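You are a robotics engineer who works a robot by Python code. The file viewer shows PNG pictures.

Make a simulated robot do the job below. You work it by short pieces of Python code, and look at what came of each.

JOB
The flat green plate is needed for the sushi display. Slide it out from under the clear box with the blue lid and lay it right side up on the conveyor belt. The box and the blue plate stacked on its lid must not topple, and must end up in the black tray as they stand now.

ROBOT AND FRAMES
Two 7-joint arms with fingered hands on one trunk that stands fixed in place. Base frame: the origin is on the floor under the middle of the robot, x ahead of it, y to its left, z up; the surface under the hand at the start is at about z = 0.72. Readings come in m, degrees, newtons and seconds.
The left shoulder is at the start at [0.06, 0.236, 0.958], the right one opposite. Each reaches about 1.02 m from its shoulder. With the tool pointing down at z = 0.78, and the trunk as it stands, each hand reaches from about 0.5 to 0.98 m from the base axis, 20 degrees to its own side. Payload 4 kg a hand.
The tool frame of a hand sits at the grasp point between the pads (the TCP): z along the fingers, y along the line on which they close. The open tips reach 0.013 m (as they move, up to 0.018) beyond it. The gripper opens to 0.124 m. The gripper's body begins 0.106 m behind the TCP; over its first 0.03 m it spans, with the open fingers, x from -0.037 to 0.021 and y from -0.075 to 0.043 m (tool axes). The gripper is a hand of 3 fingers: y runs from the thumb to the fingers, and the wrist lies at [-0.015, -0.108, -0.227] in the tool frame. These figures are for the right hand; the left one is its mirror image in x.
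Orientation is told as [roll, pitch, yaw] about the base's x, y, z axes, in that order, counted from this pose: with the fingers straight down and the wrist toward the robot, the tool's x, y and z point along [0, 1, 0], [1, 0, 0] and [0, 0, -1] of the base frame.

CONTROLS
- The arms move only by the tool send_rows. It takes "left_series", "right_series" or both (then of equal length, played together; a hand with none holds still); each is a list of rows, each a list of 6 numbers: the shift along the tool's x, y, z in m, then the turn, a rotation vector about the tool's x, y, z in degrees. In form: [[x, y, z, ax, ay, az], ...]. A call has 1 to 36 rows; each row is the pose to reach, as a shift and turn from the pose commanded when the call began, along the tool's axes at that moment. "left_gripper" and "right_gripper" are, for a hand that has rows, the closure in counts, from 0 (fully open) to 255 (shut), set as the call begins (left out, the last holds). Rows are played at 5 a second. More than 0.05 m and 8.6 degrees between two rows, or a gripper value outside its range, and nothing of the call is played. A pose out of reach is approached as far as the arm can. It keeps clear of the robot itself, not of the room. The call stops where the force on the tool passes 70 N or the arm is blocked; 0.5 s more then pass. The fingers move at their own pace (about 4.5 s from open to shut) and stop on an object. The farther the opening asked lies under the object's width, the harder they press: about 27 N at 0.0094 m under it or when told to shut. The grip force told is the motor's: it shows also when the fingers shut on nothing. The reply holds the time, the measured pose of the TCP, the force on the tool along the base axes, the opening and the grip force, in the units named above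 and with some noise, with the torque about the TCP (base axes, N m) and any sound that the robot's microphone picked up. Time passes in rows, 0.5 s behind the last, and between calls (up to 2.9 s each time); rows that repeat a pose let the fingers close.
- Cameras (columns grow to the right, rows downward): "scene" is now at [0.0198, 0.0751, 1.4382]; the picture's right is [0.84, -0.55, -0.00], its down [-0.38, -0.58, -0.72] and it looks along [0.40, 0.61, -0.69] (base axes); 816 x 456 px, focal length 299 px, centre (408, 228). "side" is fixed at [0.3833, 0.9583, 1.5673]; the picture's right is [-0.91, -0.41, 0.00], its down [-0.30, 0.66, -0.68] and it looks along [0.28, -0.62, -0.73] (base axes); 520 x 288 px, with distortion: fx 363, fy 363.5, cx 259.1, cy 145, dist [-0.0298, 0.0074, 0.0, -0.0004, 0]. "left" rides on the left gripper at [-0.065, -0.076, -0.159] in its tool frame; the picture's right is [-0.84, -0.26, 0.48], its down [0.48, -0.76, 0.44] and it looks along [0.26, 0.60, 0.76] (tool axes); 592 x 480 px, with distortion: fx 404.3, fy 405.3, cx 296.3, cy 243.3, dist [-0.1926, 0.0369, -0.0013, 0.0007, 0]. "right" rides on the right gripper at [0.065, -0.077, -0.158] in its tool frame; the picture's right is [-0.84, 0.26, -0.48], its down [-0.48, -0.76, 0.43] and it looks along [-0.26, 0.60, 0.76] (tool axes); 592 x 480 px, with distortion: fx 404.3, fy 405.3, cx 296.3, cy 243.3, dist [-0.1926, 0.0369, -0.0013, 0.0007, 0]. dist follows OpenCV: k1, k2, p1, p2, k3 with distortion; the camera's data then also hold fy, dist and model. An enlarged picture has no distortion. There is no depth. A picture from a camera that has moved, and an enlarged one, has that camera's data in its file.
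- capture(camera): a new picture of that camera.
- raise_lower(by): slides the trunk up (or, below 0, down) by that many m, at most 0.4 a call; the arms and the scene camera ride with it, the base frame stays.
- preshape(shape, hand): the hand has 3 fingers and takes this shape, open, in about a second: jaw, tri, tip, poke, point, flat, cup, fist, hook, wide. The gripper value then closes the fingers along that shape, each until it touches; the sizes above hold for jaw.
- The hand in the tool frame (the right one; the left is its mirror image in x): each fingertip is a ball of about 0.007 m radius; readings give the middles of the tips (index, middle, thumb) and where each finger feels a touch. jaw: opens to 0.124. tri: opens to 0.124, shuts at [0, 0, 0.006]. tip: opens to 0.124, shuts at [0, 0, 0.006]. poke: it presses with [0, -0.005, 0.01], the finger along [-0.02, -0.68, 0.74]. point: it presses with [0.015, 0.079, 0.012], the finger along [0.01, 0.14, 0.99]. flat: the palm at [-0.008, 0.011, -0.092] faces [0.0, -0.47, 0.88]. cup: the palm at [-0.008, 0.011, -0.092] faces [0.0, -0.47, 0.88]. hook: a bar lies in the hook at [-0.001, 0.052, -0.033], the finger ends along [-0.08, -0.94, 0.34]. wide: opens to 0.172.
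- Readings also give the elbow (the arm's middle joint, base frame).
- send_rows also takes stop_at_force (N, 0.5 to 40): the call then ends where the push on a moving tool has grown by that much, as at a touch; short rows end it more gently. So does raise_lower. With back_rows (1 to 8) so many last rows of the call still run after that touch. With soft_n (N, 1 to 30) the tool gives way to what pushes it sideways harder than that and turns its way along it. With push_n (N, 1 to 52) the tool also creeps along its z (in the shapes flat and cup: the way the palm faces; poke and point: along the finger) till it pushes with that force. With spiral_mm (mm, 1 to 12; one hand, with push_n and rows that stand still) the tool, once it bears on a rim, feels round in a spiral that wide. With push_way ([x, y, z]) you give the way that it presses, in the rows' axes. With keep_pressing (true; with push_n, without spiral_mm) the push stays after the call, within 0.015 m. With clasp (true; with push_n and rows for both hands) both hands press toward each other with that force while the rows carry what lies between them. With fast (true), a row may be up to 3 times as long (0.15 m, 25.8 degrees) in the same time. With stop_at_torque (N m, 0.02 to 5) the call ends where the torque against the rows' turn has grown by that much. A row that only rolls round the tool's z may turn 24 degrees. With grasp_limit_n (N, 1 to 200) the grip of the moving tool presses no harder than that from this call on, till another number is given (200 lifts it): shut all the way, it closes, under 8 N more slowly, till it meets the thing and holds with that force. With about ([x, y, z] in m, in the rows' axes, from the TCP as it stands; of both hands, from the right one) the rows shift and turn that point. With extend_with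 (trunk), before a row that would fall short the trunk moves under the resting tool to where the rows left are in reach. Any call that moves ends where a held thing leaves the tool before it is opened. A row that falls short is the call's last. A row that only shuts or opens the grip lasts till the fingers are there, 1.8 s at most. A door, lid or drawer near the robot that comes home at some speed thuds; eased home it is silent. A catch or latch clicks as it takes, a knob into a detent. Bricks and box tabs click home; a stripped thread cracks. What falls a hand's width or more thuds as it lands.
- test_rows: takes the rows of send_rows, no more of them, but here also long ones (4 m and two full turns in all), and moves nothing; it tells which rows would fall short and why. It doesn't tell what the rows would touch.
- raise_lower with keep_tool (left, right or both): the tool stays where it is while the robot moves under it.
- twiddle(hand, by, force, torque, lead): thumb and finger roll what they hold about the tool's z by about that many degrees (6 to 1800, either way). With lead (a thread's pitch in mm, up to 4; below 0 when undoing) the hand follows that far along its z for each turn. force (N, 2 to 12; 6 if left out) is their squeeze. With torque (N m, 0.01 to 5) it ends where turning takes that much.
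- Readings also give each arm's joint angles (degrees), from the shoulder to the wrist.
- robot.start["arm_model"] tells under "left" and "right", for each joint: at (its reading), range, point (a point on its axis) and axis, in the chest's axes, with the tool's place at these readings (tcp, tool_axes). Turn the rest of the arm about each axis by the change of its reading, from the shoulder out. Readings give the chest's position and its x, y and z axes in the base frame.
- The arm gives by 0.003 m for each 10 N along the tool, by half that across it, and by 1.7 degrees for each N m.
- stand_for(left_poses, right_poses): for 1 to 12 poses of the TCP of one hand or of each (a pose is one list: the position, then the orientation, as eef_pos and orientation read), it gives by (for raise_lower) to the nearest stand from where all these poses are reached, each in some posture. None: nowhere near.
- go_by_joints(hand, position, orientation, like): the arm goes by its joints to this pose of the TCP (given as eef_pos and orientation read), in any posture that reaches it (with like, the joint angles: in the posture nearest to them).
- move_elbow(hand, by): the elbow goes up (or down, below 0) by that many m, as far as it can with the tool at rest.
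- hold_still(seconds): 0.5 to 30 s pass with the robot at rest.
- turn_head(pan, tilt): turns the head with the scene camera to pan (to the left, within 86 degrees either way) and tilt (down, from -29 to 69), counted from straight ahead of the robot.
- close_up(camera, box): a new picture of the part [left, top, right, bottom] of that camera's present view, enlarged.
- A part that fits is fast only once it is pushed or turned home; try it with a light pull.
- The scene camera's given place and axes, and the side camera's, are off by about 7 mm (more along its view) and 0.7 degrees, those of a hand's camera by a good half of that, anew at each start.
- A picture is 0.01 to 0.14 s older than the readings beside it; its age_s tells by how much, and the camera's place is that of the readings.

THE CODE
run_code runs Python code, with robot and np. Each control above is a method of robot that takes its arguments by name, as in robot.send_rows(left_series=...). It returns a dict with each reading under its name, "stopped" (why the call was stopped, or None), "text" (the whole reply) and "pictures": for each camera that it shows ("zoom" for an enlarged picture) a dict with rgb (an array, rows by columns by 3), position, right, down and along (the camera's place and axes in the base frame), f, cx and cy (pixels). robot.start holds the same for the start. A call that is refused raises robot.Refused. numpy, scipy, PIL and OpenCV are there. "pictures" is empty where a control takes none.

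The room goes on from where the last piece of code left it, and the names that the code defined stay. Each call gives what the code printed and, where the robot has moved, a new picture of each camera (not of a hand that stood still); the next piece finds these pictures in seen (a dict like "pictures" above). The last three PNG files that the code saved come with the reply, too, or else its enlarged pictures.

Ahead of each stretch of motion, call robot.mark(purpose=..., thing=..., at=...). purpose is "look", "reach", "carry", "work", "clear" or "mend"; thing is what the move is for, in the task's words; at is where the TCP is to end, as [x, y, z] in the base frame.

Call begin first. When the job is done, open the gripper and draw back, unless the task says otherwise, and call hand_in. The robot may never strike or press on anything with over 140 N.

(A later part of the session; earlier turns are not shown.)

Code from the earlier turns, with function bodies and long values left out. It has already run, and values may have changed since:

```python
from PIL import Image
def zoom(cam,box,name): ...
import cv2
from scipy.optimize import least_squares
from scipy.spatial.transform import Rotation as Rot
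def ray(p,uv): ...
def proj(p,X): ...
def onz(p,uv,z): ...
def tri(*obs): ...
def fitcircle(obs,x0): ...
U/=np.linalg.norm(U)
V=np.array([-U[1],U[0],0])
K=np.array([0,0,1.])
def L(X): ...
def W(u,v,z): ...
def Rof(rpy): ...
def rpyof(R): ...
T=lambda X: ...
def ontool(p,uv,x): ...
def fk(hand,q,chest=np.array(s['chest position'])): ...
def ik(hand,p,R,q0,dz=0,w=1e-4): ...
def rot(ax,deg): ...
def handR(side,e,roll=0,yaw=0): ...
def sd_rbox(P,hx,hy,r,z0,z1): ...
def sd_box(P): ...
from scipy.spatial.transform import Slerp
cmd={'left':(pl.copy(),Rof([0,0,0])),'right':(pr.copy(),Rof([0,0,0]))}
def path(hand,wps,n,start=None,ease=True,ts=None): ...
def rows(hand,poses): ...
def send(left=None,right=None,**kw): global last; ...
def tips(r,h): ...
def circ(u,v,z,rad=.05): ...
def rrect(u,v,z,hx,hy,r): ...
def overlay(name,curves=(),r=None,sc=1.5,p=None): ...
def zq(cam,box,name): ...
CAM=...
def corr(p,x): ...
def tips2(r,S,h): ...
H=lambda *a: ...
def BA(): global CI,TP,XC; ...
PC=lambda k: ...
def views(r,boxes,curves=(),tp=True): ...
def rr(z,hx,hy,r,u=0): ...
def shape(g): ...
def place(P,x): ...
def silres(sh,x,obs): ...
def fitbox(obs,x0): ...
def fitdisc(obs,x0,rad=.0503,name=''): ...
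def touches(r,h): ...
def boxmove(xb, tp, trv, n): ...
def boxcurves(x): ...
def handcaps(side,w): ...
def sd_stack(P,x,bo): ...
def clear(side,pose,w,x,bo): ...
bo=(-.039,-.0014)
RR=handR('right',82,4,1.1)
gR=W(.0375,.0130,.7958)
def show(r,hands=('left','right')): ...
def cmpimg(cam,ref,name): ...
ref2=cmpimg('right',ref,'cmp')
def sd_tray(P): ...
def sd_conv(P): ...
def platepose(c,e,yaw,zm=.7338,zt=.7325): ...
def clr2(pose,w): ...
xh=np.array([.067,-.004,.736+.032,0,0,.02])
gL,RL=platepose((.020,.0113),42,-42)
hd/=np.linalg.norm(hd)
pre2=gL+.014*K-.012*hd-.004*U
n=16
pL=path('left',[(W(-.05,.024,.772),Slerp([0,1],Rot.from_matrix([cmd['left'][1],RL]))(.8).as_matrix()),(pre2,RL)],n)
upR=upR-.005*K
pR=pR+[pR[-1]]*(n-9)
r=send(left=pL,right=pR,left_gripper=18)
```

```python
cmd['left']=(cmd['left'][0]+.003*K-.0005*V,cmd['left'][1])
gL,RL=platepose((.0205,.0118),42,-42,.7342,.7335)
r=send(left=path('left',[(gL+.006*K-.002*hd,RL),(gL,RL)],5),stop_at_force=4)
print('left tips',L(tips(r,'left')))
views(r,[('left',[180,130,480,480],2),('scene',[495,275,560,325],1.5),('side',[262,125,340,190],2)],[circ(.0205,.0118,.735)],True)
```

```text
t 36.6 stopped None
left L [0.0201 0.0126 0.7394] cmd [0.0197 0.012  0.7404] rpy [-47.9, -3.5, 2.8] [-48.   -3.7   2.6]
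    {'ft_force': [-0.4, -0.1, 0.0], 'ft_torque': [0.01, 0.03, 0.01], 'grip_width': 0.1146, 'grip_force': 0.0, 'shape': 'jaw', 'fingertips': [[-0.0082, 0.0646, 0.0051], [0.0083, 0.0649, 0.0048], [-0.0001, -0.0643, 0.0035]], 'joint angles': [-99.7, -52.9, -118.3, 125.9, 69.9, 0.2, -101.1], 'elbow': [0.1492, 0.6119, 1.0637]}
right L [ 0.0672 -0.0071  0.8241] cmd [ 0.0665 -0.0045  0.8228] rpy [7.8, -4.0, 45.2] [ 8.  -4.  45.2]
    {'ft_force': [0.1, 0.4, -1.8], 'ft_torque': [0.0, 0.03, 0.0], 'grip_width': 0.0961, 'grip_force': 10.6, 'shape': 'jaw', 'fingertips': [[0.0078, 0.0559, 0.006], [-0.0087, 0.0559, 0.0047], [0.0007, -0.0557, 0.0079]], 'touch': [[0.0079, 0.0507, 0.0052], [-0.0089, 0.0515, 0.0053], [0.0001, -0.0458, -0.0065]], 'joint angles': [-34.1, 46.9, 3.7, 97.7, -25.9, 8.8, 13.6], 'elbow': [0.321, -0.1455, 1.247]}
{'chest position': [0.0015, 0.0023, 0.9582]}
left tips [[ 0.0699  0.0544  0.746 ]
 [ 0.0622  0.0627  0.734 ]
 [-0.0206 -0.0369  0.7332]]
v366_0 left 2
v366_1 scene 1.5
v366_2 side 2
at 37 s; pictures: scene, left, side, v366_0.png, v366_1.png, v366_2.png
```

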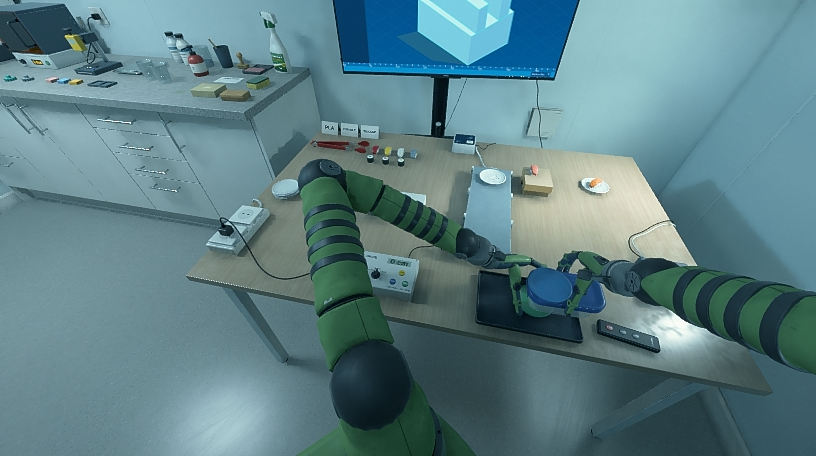

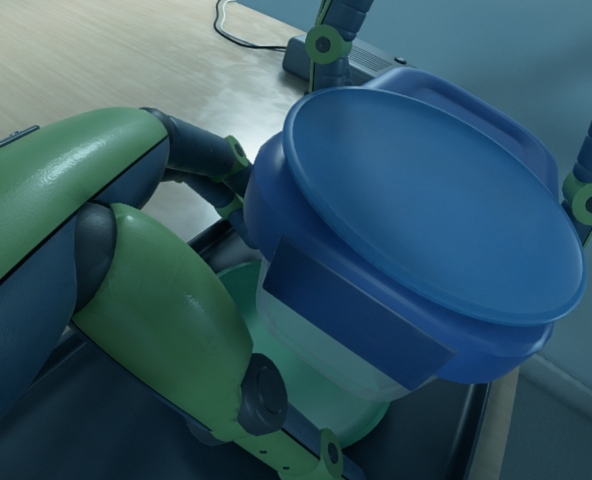

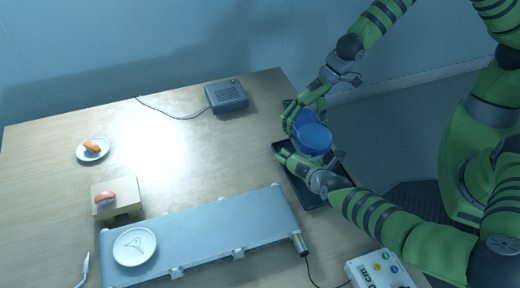

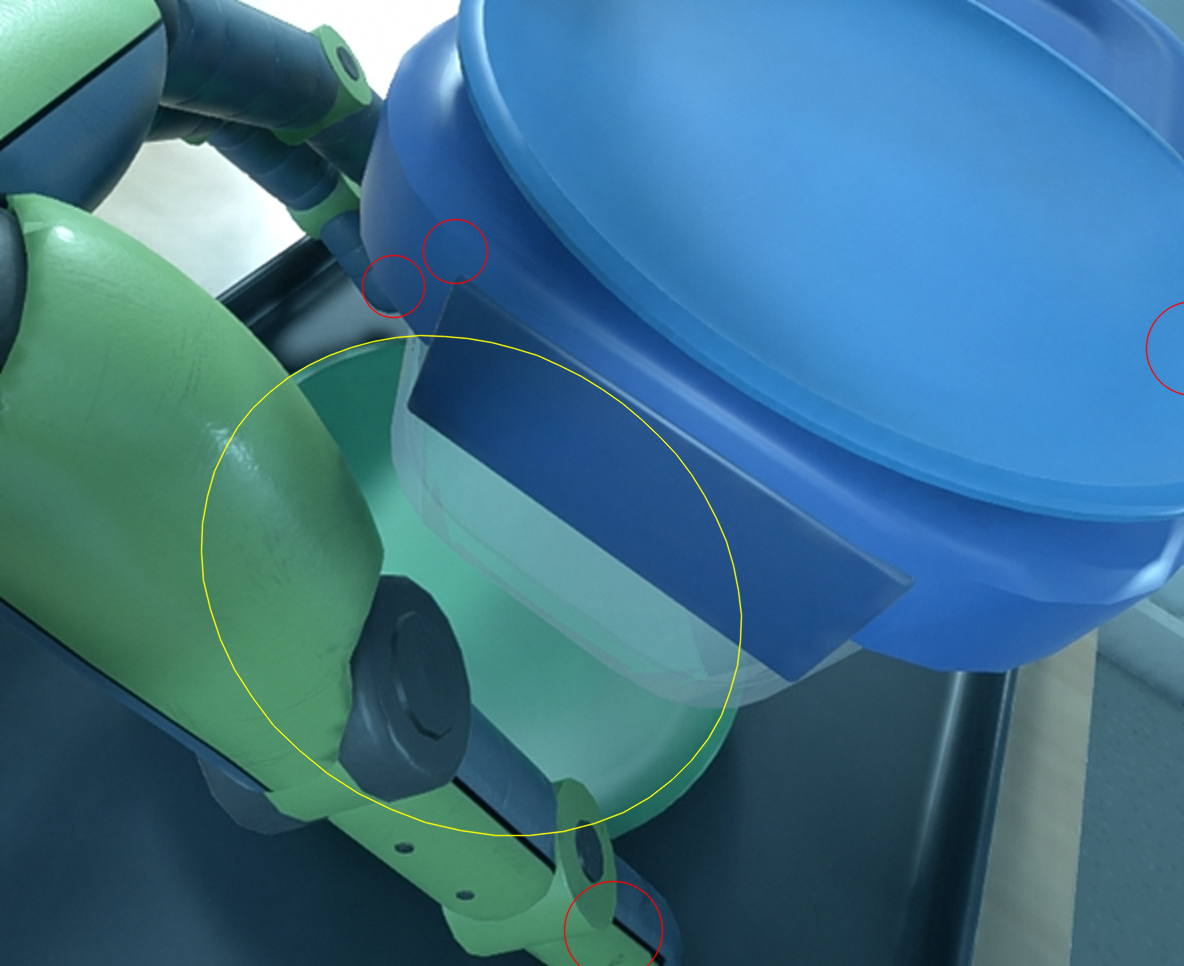

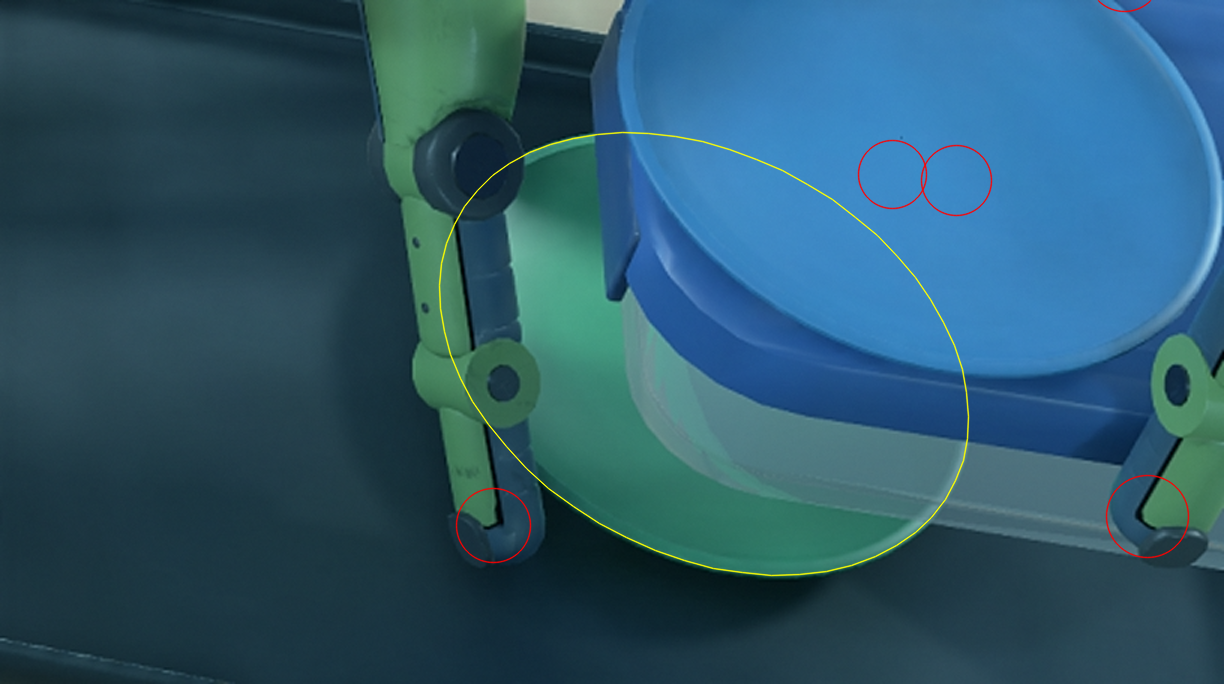

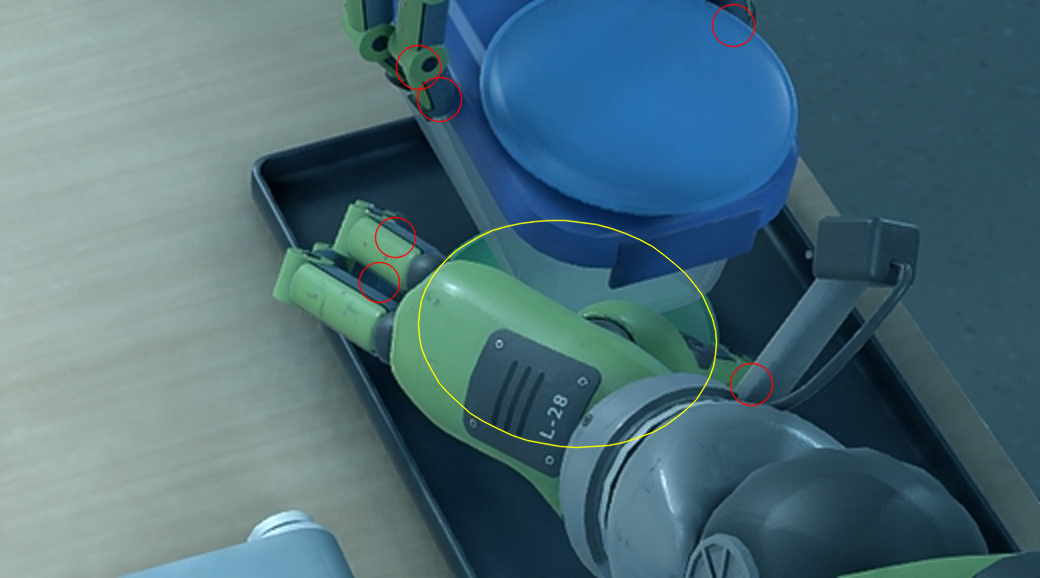

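```python
r=send(left=[cmd['left']],left_gripper=62,grasp_limit_n=6)
print('left tips',L(tips(r,'left')))
if 'left_touch' in r: print('touch',touches(r,'left'))
views(r,[('left',[180,130,480,480],2),('scene',[495,275,560,325],1.5)],[circ(.0205,.0118,.735)],True)
_=cmpimg('right',ref2,'cmp')
```

```text
t 38.2 stopped None
left L [0.02   0.0129 0.7397] cmd [0.0197 0.012  0.7404] rpy [-48.1, -3.5, 2.9] [-48.   -3.7   2.6]
    {'ft_force': [0.4, 0.8, 0.7], 'mean force': [0.05, -0.14, 0.62], 'ft_torque': [-0.02, 0.05, -0.03], 'grip_width': 0.0939, 'grip_force': 2.3, 'shape': 'jaw', 'fingertips': [[-0.0087, 0.0509, 0.0049], [0.0088, 0.0581, 0.0052], [-0.0003, -0.055, 0.0072]], 'touch': [None, [0.0088, 0.0513, 0.0046], [0.0021, -0.046, 0.0007]], 'joint angles': [-99.7, -52.8, -118.3, 125.9, 69.9, 0.3, -101.0], 'elbow': [0.1479, 0.6099, 1.0653]}
right L [ 0.0673 -0.0072  0.8241] cmd [ 0.0665 -0.0045  0.8228] rpy [7.8, -4.0, 45.2] [ 8.  -4.  45.2]
    {'ft_force': [0.3, -0.4, -1.8], 'mean force': [-0.18, -0.2, -1.08], 'ft_torque': [-0.03, 0.0, 0.0], 'grip_width': 0.0962, 'grip_force': 9.9, 'shape': 'jaw', 'fingertips': [[0.0078, 0.0559, 0.006], [-0.0087, 0.0559, 0.0047], [-0.0004, -0.0553, 0.0075]], 'touch': [[0.0082, 0.0513, 0.005], [-0.009, 0.0509, 0.0047], [-0.0002, -0.0459, -0.0066]], 'joint angles': [-34.1, 47.0, 3.7, 97.7, -25.9, 8.8, 13.6], 'elbow': [0.321, -0.1455, 1.247]}
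{'chest position': [0.0015, 0.0022, 0.9582]}
left tips [[ 0.0608  0.0443  0.746 ]
 [ 0.0575  0.0579  0.7332]
 [-0.0122 -0.0316  0.7318]]
touch [[ 0.0527  0.0531  0.7332]
 [-0.0111 -0.0207  0.7349]]
v382_0 left 2
v382_1 scene 1.5
at 38 s; pictures: scene, left, side, v382_0.png, v382_1.png, cmp.png
```

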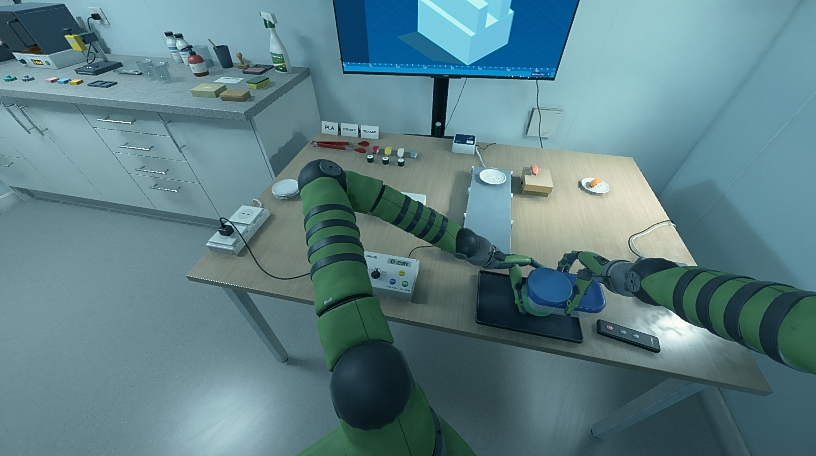

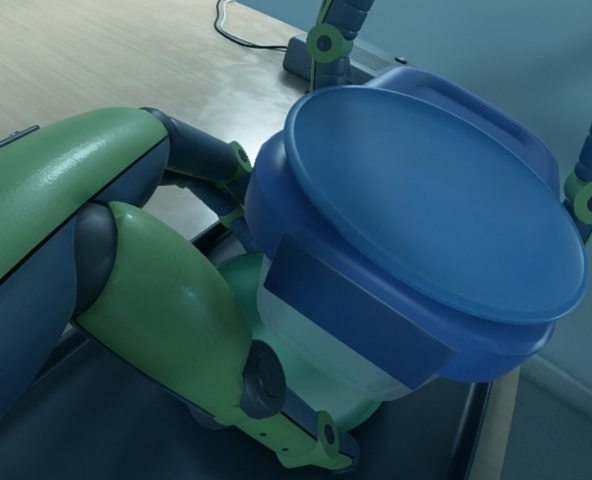

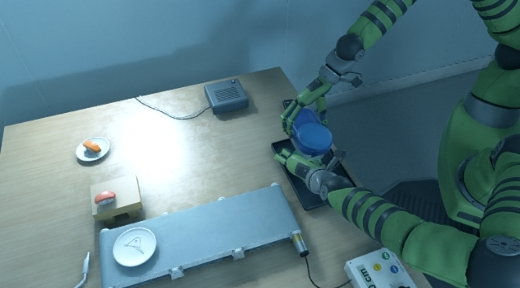

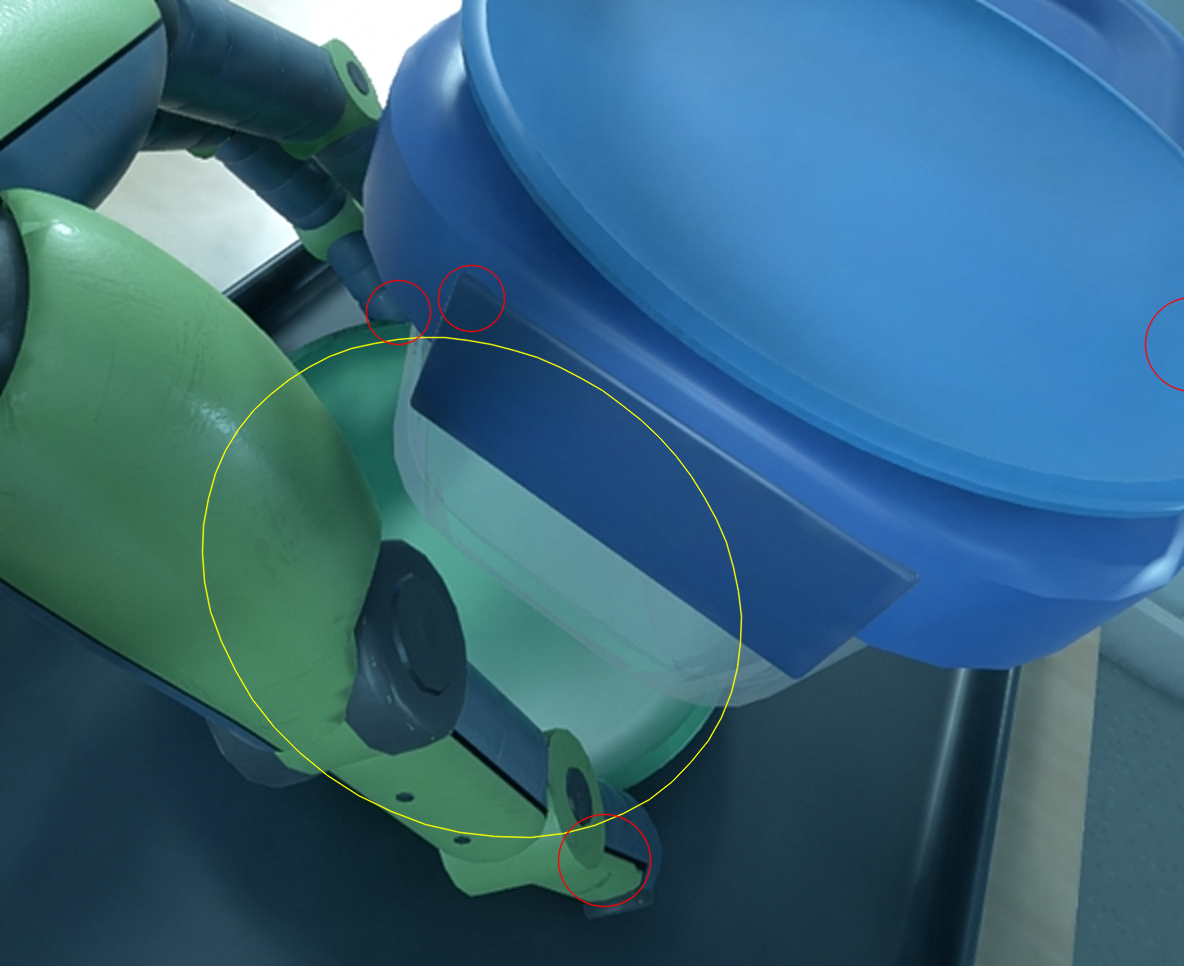

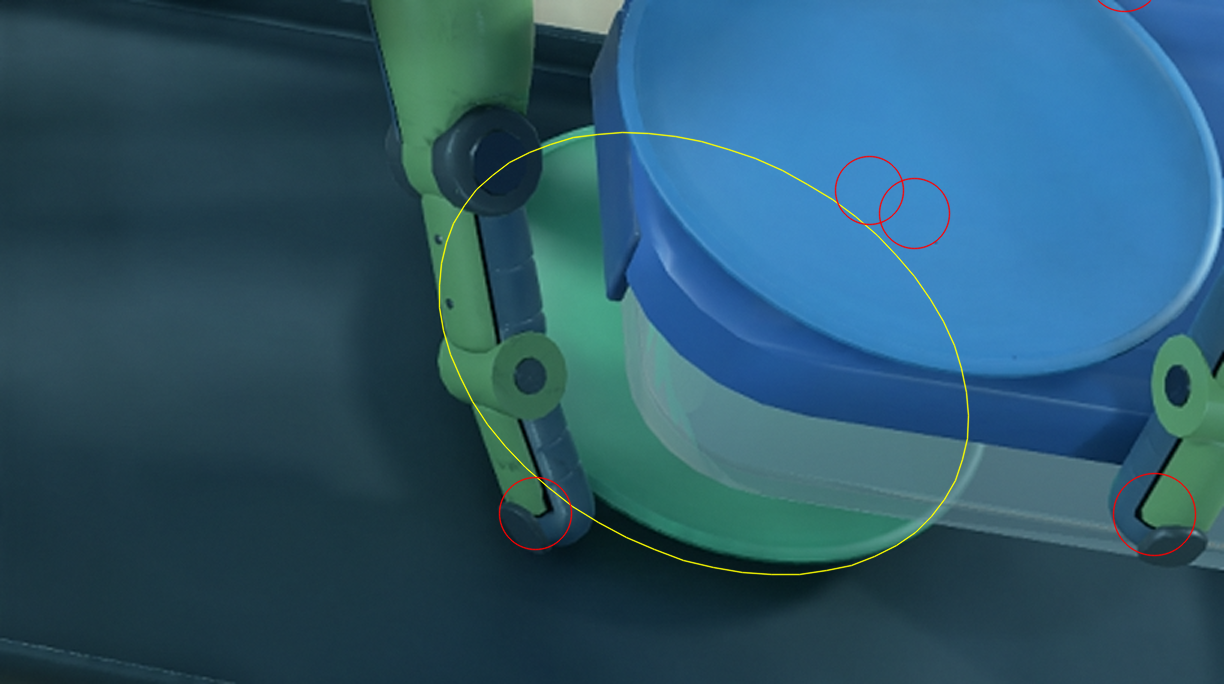

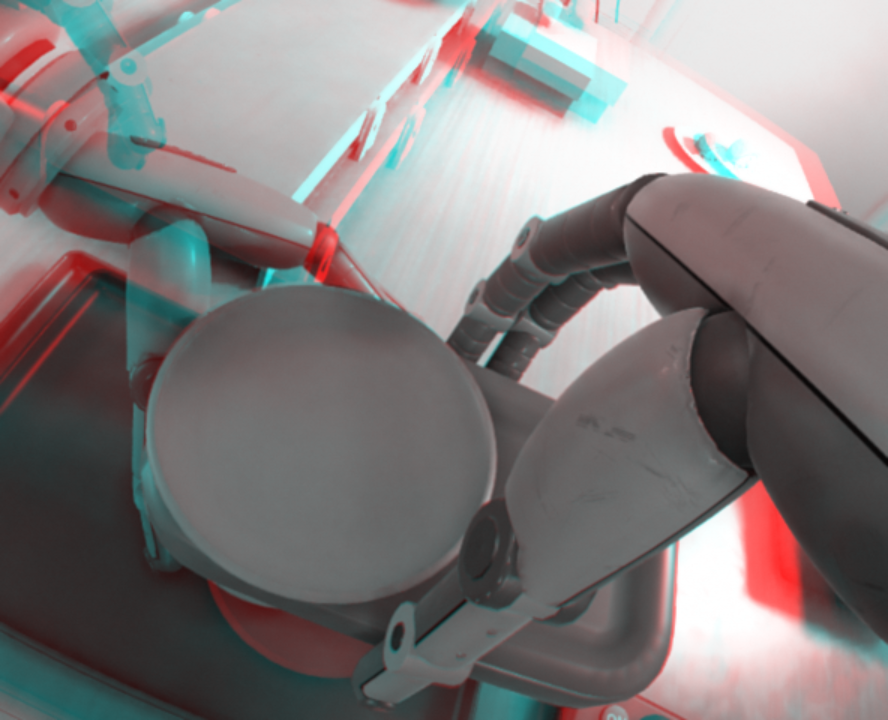

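```python
outL=cmd['left'][0]-.087*U-.013*V
robot.mark(purpose='work',thing='green plate: slide it out from under the box',at=list(map(float,outL)))
r=send(left=path('left',[(outL,RL)],13),left_gripper=70)
print('left tips',L(tips(r,'left')))
if 'left_touch' in r: print('touch',touches(r,'left'))
r6=r
views(r,[('left',[180,180,480,480],2),('scene',[472,268,540,325],1.5),('right',[0,170,260,440],2)],[circ(-.065,.002,.735)],True)
```

```text
t 41.2 stopped None
left L [-0.0656 -0.0014  0.7409] cmd [-0.0673 -0.001   0.7404] rpy [-48.1, -3.5, 2.9] [-48.   -3.7   2.6]
    {'ft_force': [0.8, -1.2, 3.9], 'ft_torque': [-0.02, 0.02, 0.01], 'grip_width': 0.0934, 'grip_force': 5.9, 'shape': 'jaw', 'fingertips': [[-0.0083, 0.0489, 0.0053], [0.0085, 0.0597, 0.0039], [-0.0001, -0.0511, 0.0048]], 'touch': [None, [0.0079, 0.0547, 0.0034], [0.0018, -0.0432, 0.0018]], 'joint angles': [-92.3, -40.5, -126.0, 130.8, 65.5, 16.2, -98.6], 'elbow': [0.102, 0.5913, 1.1318]}
right L [ 0.0672 -0.0071  0.8241] cmd [ 0.0665 -0.0045  0.8228] rpy [7.8, -4.0, 45.2] [ 8.  -4.  45.2]
    {'ft_force': [-0.6, 0.4, -1.0], 'ft_torque': [0.0, -0.01, 0.0], 'grip_width': 0.096, 'grip_force': 10.3, 'shape': 'jaw', 'fingertips': [[0.0079, 0.055, 0.0049], [-0.0096, 0.056, 0.0049], [-0.0015, -0.0534, 0.007]], 'touch': [[0.0083, 0.0504, 0.0057], [-0.0094, 0.0504, 0.0043], [-0.0002, -0.047, -0.0037]], 'joint angles': [-34.1, 47.0, 3.8, 97.7, -25.9, 8.8, 13.6], 'elbow': [0.3214, -0.1519, 1.2468]}
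{'chest position': [0.0012, 0.0021, 0.9583]}
left tips [[-0.0261  0.0286  0.7465]
 [-0.0276  0.0453  0.7356]
 [-0.0967 -0.0418  0.7347]]
touch [[-0.031   0.0415  0.7361]
 [-0.0941 -0.0336  0.7357]]
v412_0 left 2
v412_1 scene 1.5
v412_2 right 2
at 41 s; pictures: scene, left, side, v412_0.png, v412_1.png, v412_2.png
```

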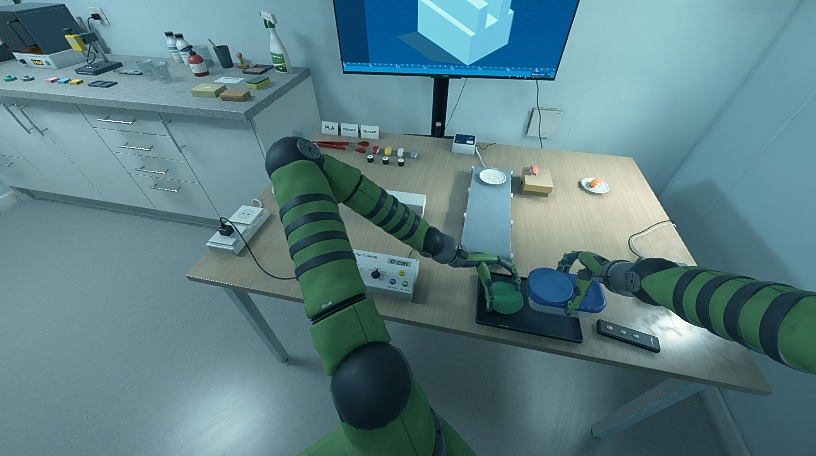

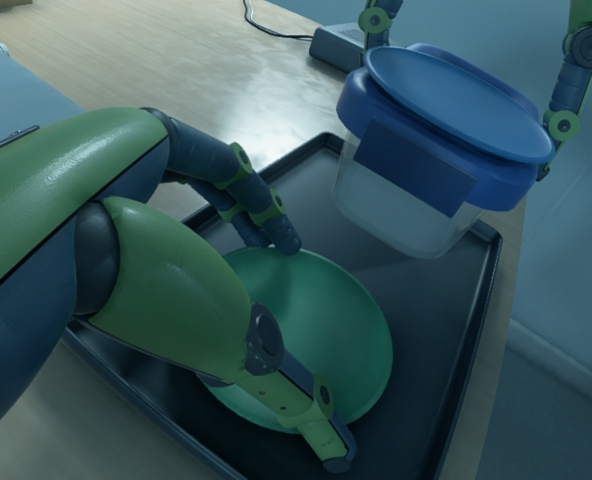

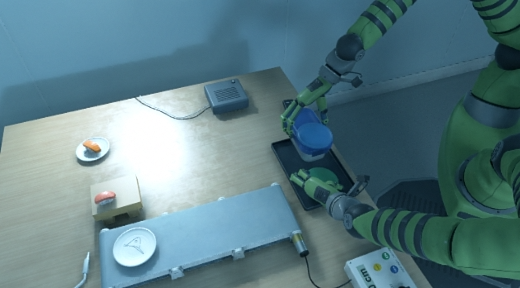

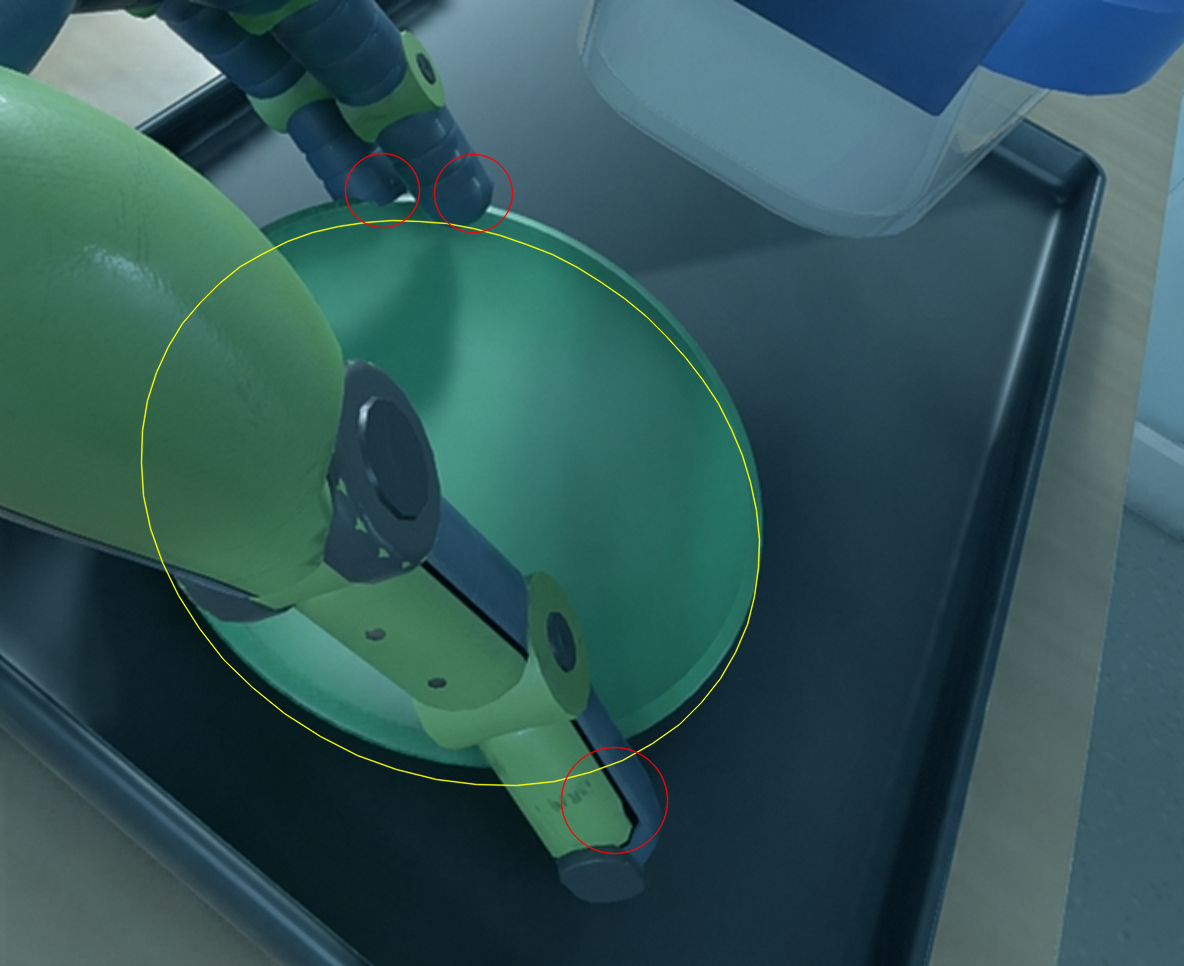

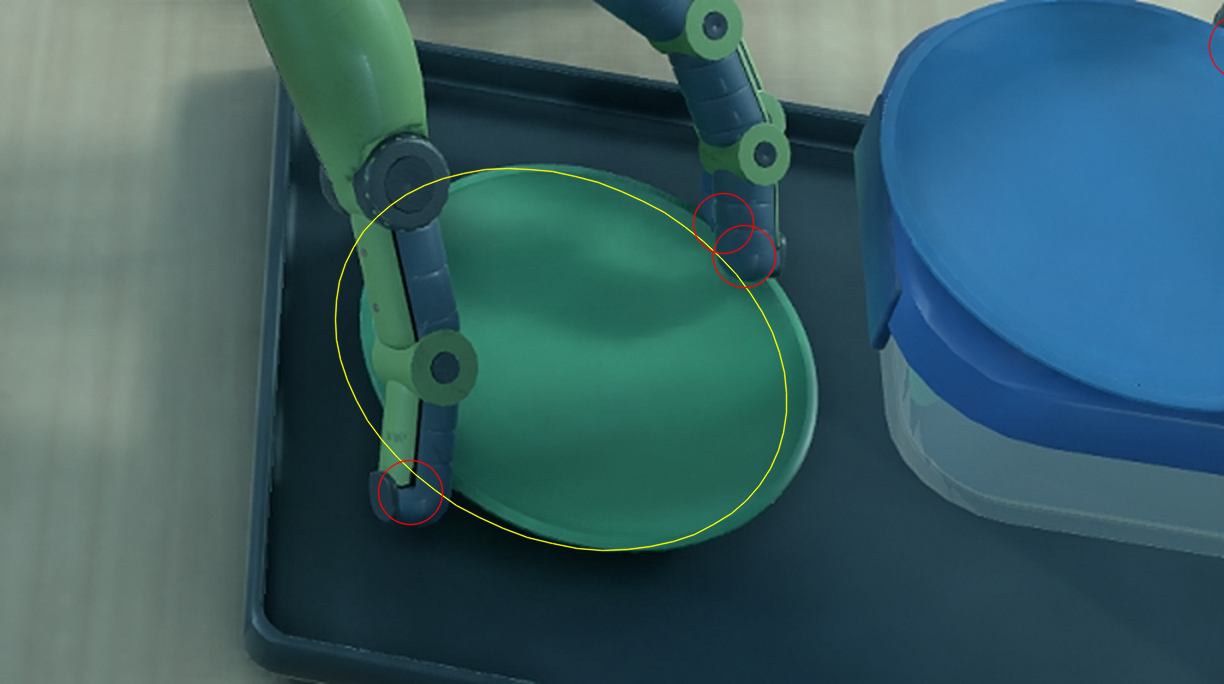

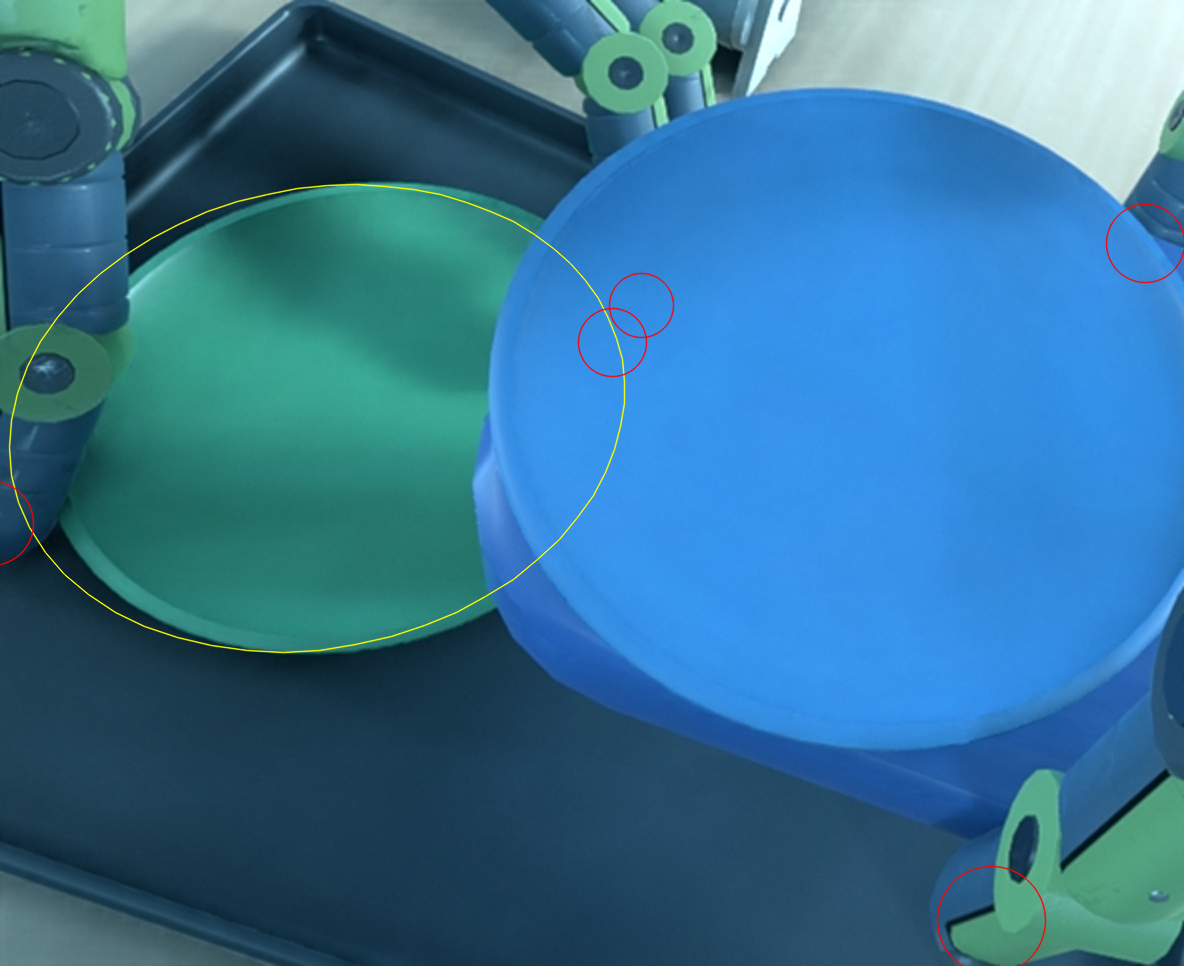

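```python
ims=[np.asarray(seen['left']['rgb'])[200:480,200:420]]
for i in range(3):
    ims.append(np.asarray(robot.capture(camera='left')['pictures']['left']['rgb'])[200:480,200:420])
Image.fromarray(cv2.resize(np.hstack(ims).astype('uint8'),None,fx=1.5,fy=1.5)).save('seq.png')
_=cmpimg('right',ref2,'cmp')
gr=fitdisc([('v412_0',2,[(265,226),(335,203),(520,220),(620,268),(700,350),(750,450),(762,540),(735,640),(660,722),(480,768),(380,745),(280,690),(200,610)]),
('v412_1',1.5,[(460,178),(540,164),(640,183),(790,298),(818,390),(790,485),(720,537),(630,551),(520,522),(361,310)]),
('v412_2',2,[(135,272),(240,205),(380,181),(520,208),(62,525),(130,605),(230,647),(330,653),(480,615)])],[-.06,0,.736,0,0],name='green')
```

```text
green [-0.0608  0.0034  0.7354] tilt [-1.606 -1.83 ] rms 0.0010582020683193062
at 41 s; pictures: seq.png, cmp.png
```

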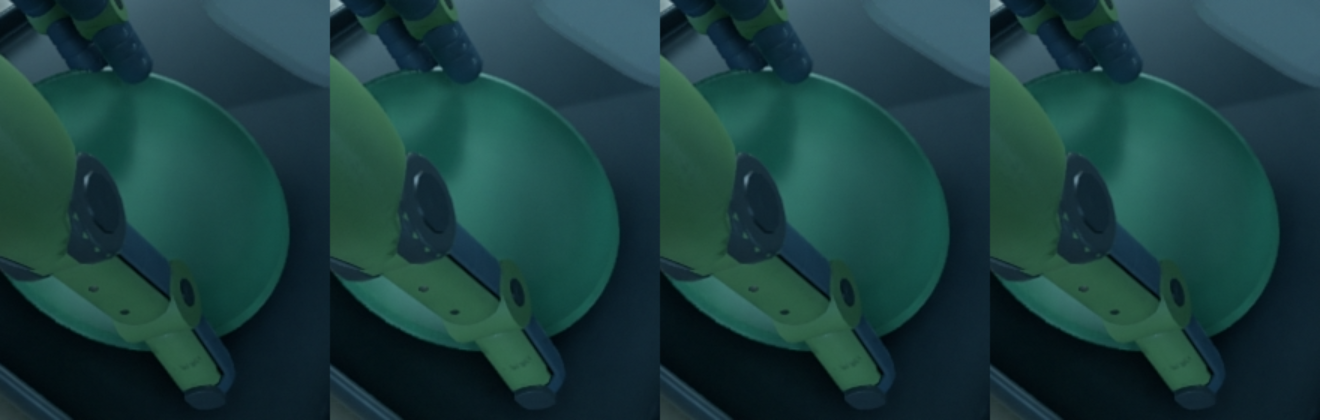

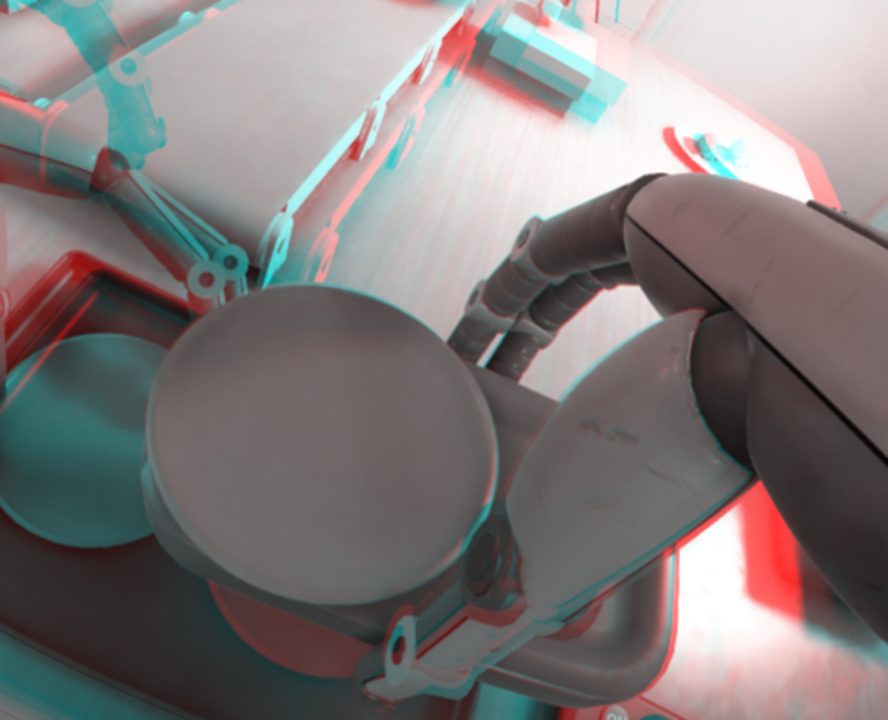

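```python
xh=np.array([.068,-.006,.7635,0,0,.02])
pRt=(np.array(r6['right_eef_pos']),RR)
def hh(a_,w=.116):
    hp,rs=handcaps('left',w);hq,rq=handcaps('right',.096)
    return round(1000*(np.linalg.norm((a_[0]+hp@a_[1].T)[:,None]-(pRt[0]+hq@pRt[1].T)[None],axis=2)-rs[:,None]-rq[None]).min())
for e in (78,83,88):
    for yaw in (-10,-20,-30,-42):
        a_=platepose((-.061,.003),e,yaw,.7335,.7338)
        print(e,yaw,clear('left',a_,.116,xh,bo),clr2(a_,.116),hh(a_),ik('left',*a_,np.array(r6['left_joint angles']))[0].round(0))
```

```text
78 -10 [48.4 46.8 42.2 46.8 39.7] [ 1.7 30.6  0.7] 50 [-113.  -33. -118.  145.   52.  -54.  -50.]
78 -20 [52.4 49.3 34.6 41.  35.3] [ 3.  31.3  0.7] 63 [-107.  -34. -115.  144.   49.  -46.  -60.]
78 -30 [54.1 50.8 26.3 34.6 30.6] [ 5.9 34.3  0.7] 76 [-103.  -34. -114.  142.   49.  -37.  -71.]
78 -42 [54.5 51.6 15.9 26.1 24.7] [11.9 41.4  0.7] 66 [-102.  -33. -115.  139.   53.  -25.  -86.]
83 -10 [41.2 38.2 34.1 38.2 30.6] [ 2.1 31.2  1.5] 42 [-119.  -32. -122.  144.   57.  -56.  -52.]
83 -20 [44.3 40.6 27.4 32.4 26.3] [ 3.5 32.5  1.5] 53 [-114.  -32. -119.  143.   53.  -49.  -61.]
83 -30 [46.5 42.5 19.4 26.1 22. ] [ 6.7 36.   1.5] 66 [-109.  -32. -117.  142.   51.  -41.  -71.]
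83 -42 [47.9 44.1  9.2 18.1 16.9] [13.  44.5  1.5] 63 [-106.  -31. -117.  140.   52.  -30.  -84.]
88 -10 [32.8 29.  25.6 29.6 21.5] [ 2.6 31.7  2.2] 37 [-126.  -31. -126.  142.   62.  -59.  -55.]
88 -20 [36.  31.7 19.1 23.5 17.3] [ 4.  33.5  2.2] 47 [-120.  -31. -123.  143.   57.  -53.  -63.]
88 -30 [38.6 34.2 12.  17.5 13.4] [ 7.3 37.6  2.2] 59 [-115.  -31. -121.  142.   54.  -45.  -72.]
88 -42 [41.2 36.9  2.5  9.9  9. ] [13.8 47.4  2.2] 60 [-111.  -30. -119.  141.   52.  -35.  -84.]
at 41 s; pictures: none, as the robot has not moved
```

```python
gL2,RL2=platepose((-.0615,.002),83,-32,.7338,.7342)
ps=[cmd['left']]*2+path('left',[(gL2,RL2)],12)
ps=[(p+.003*np.sin(np.pi*max(0,i-1)/12)*K,R) for i,(p,R) in enumerate(ps)]
print([ (clear('left',a_,.116,xh,bo).min(),*clr2(a_,.116)[[0,2]].tolist()) for a_ in ps[::3]])
t_=robot.test_rows(left_series=rows('left',ps))['text'];print(t_)
assert t_.startswith('every')
robot.mark(purpose='reach',thing='green plate: three-finger hold for carrying',at=list(map(float,gL2)))
r=send(left=ps,left_gripper=16)
print('left tips',L(tips(r,'left')))
views(r,[('left',[160,180,480,480],2),('scene',[472,268,540,325],1.5),('right',[0,170,260,440],2)],[circ(-.061,.003,.735)],True)
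```

```text
[(np.float64(22.6), 8.5, 3.7), (np.float64(22.8), 10.1, 5.2), (np.float64(27.0), 12.7, 4.7), (np.float64(27.9), 11.1, 3.7), (np.float64(18.2), 9.0, 2.5)]
every row is in reach
left fingertips at the last pose, as now bent (base frame): [[0.533, 0.316, 0.734], [0.54, 0.334, 0.733], [0.433, 0.301, 0.733]]
t 45.5 stopped None
left L [-0.0619  0.0017  0.7373] cmd [-0.0618  0.0022  0.7389] rpy [-7.1, 0.4, 12.5] [-7.   0.3 12.6]
    {'ft_force': [-0.5, 0.1, 0.6], 'ft_torque': [-0.02, -0.03, 0.0], 'grip_width': 0.1154, 'grip_force': 0.1, 'shape': 'jaw', 'fingertips': [[-0.0077, 0.0649, 0.005], [0.0092, 0.0654, 0.0052], [0.0, -0.0648, 0.0031]], 'touch': [None, [0.0131, 0.0655, 0.013], None], 'joint angles': [-99.8, -46.0, -103.4, 142.5, 56.7, -52.3, -86.3], 'elbow': [0.1491, 0.5914, 1.1169]}
right L [ 0.0673 -0.0072  0.8241] cmd [ 0.0665 -0.0045  0.8228] rpy [7.8, -4.0, 45.2] [ 8.  -4.  45.2]
    {'ft_force': [-0.4, 0.1, -1.4], 'ft_torque': [-0.01, -0.02, 0.02], 'grip_width': 0.0953, 'grip_force': 9.8, 'shape': 'jaw', 'fingertips': [[0.0079, 0.055, 0.0049], [-0.0083, 0.0563, 0.0045], [0.0001, -0.0555, 0.0073]], 'touch': [[0.0075, 0.0493, 0.005], [-0.0085, 0.0498, 0.0039], [0.0007, -0.0467, -0.0074]], 'joint angles': [-34.1, 46.9, 3.8, 97.7, -25.9, 8.9, 13.6], 'elbow': [0.3236, -0.1493, 1.2478]}
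{'chest position': [0.0024, 0.0023, 0.9566]}
left tips [[-0.0204  0.0523  0.7328]
 [-0.0344  0.0616  0.7305]
 [-0.0961 -0.0534  0.7347]]
v455_0 left 2
v455_1 scene 1.5
v455_2 right 2
at 46 s; pictures: scene, left, side, v455_0.png, v455_1.png, v455_2.png
```

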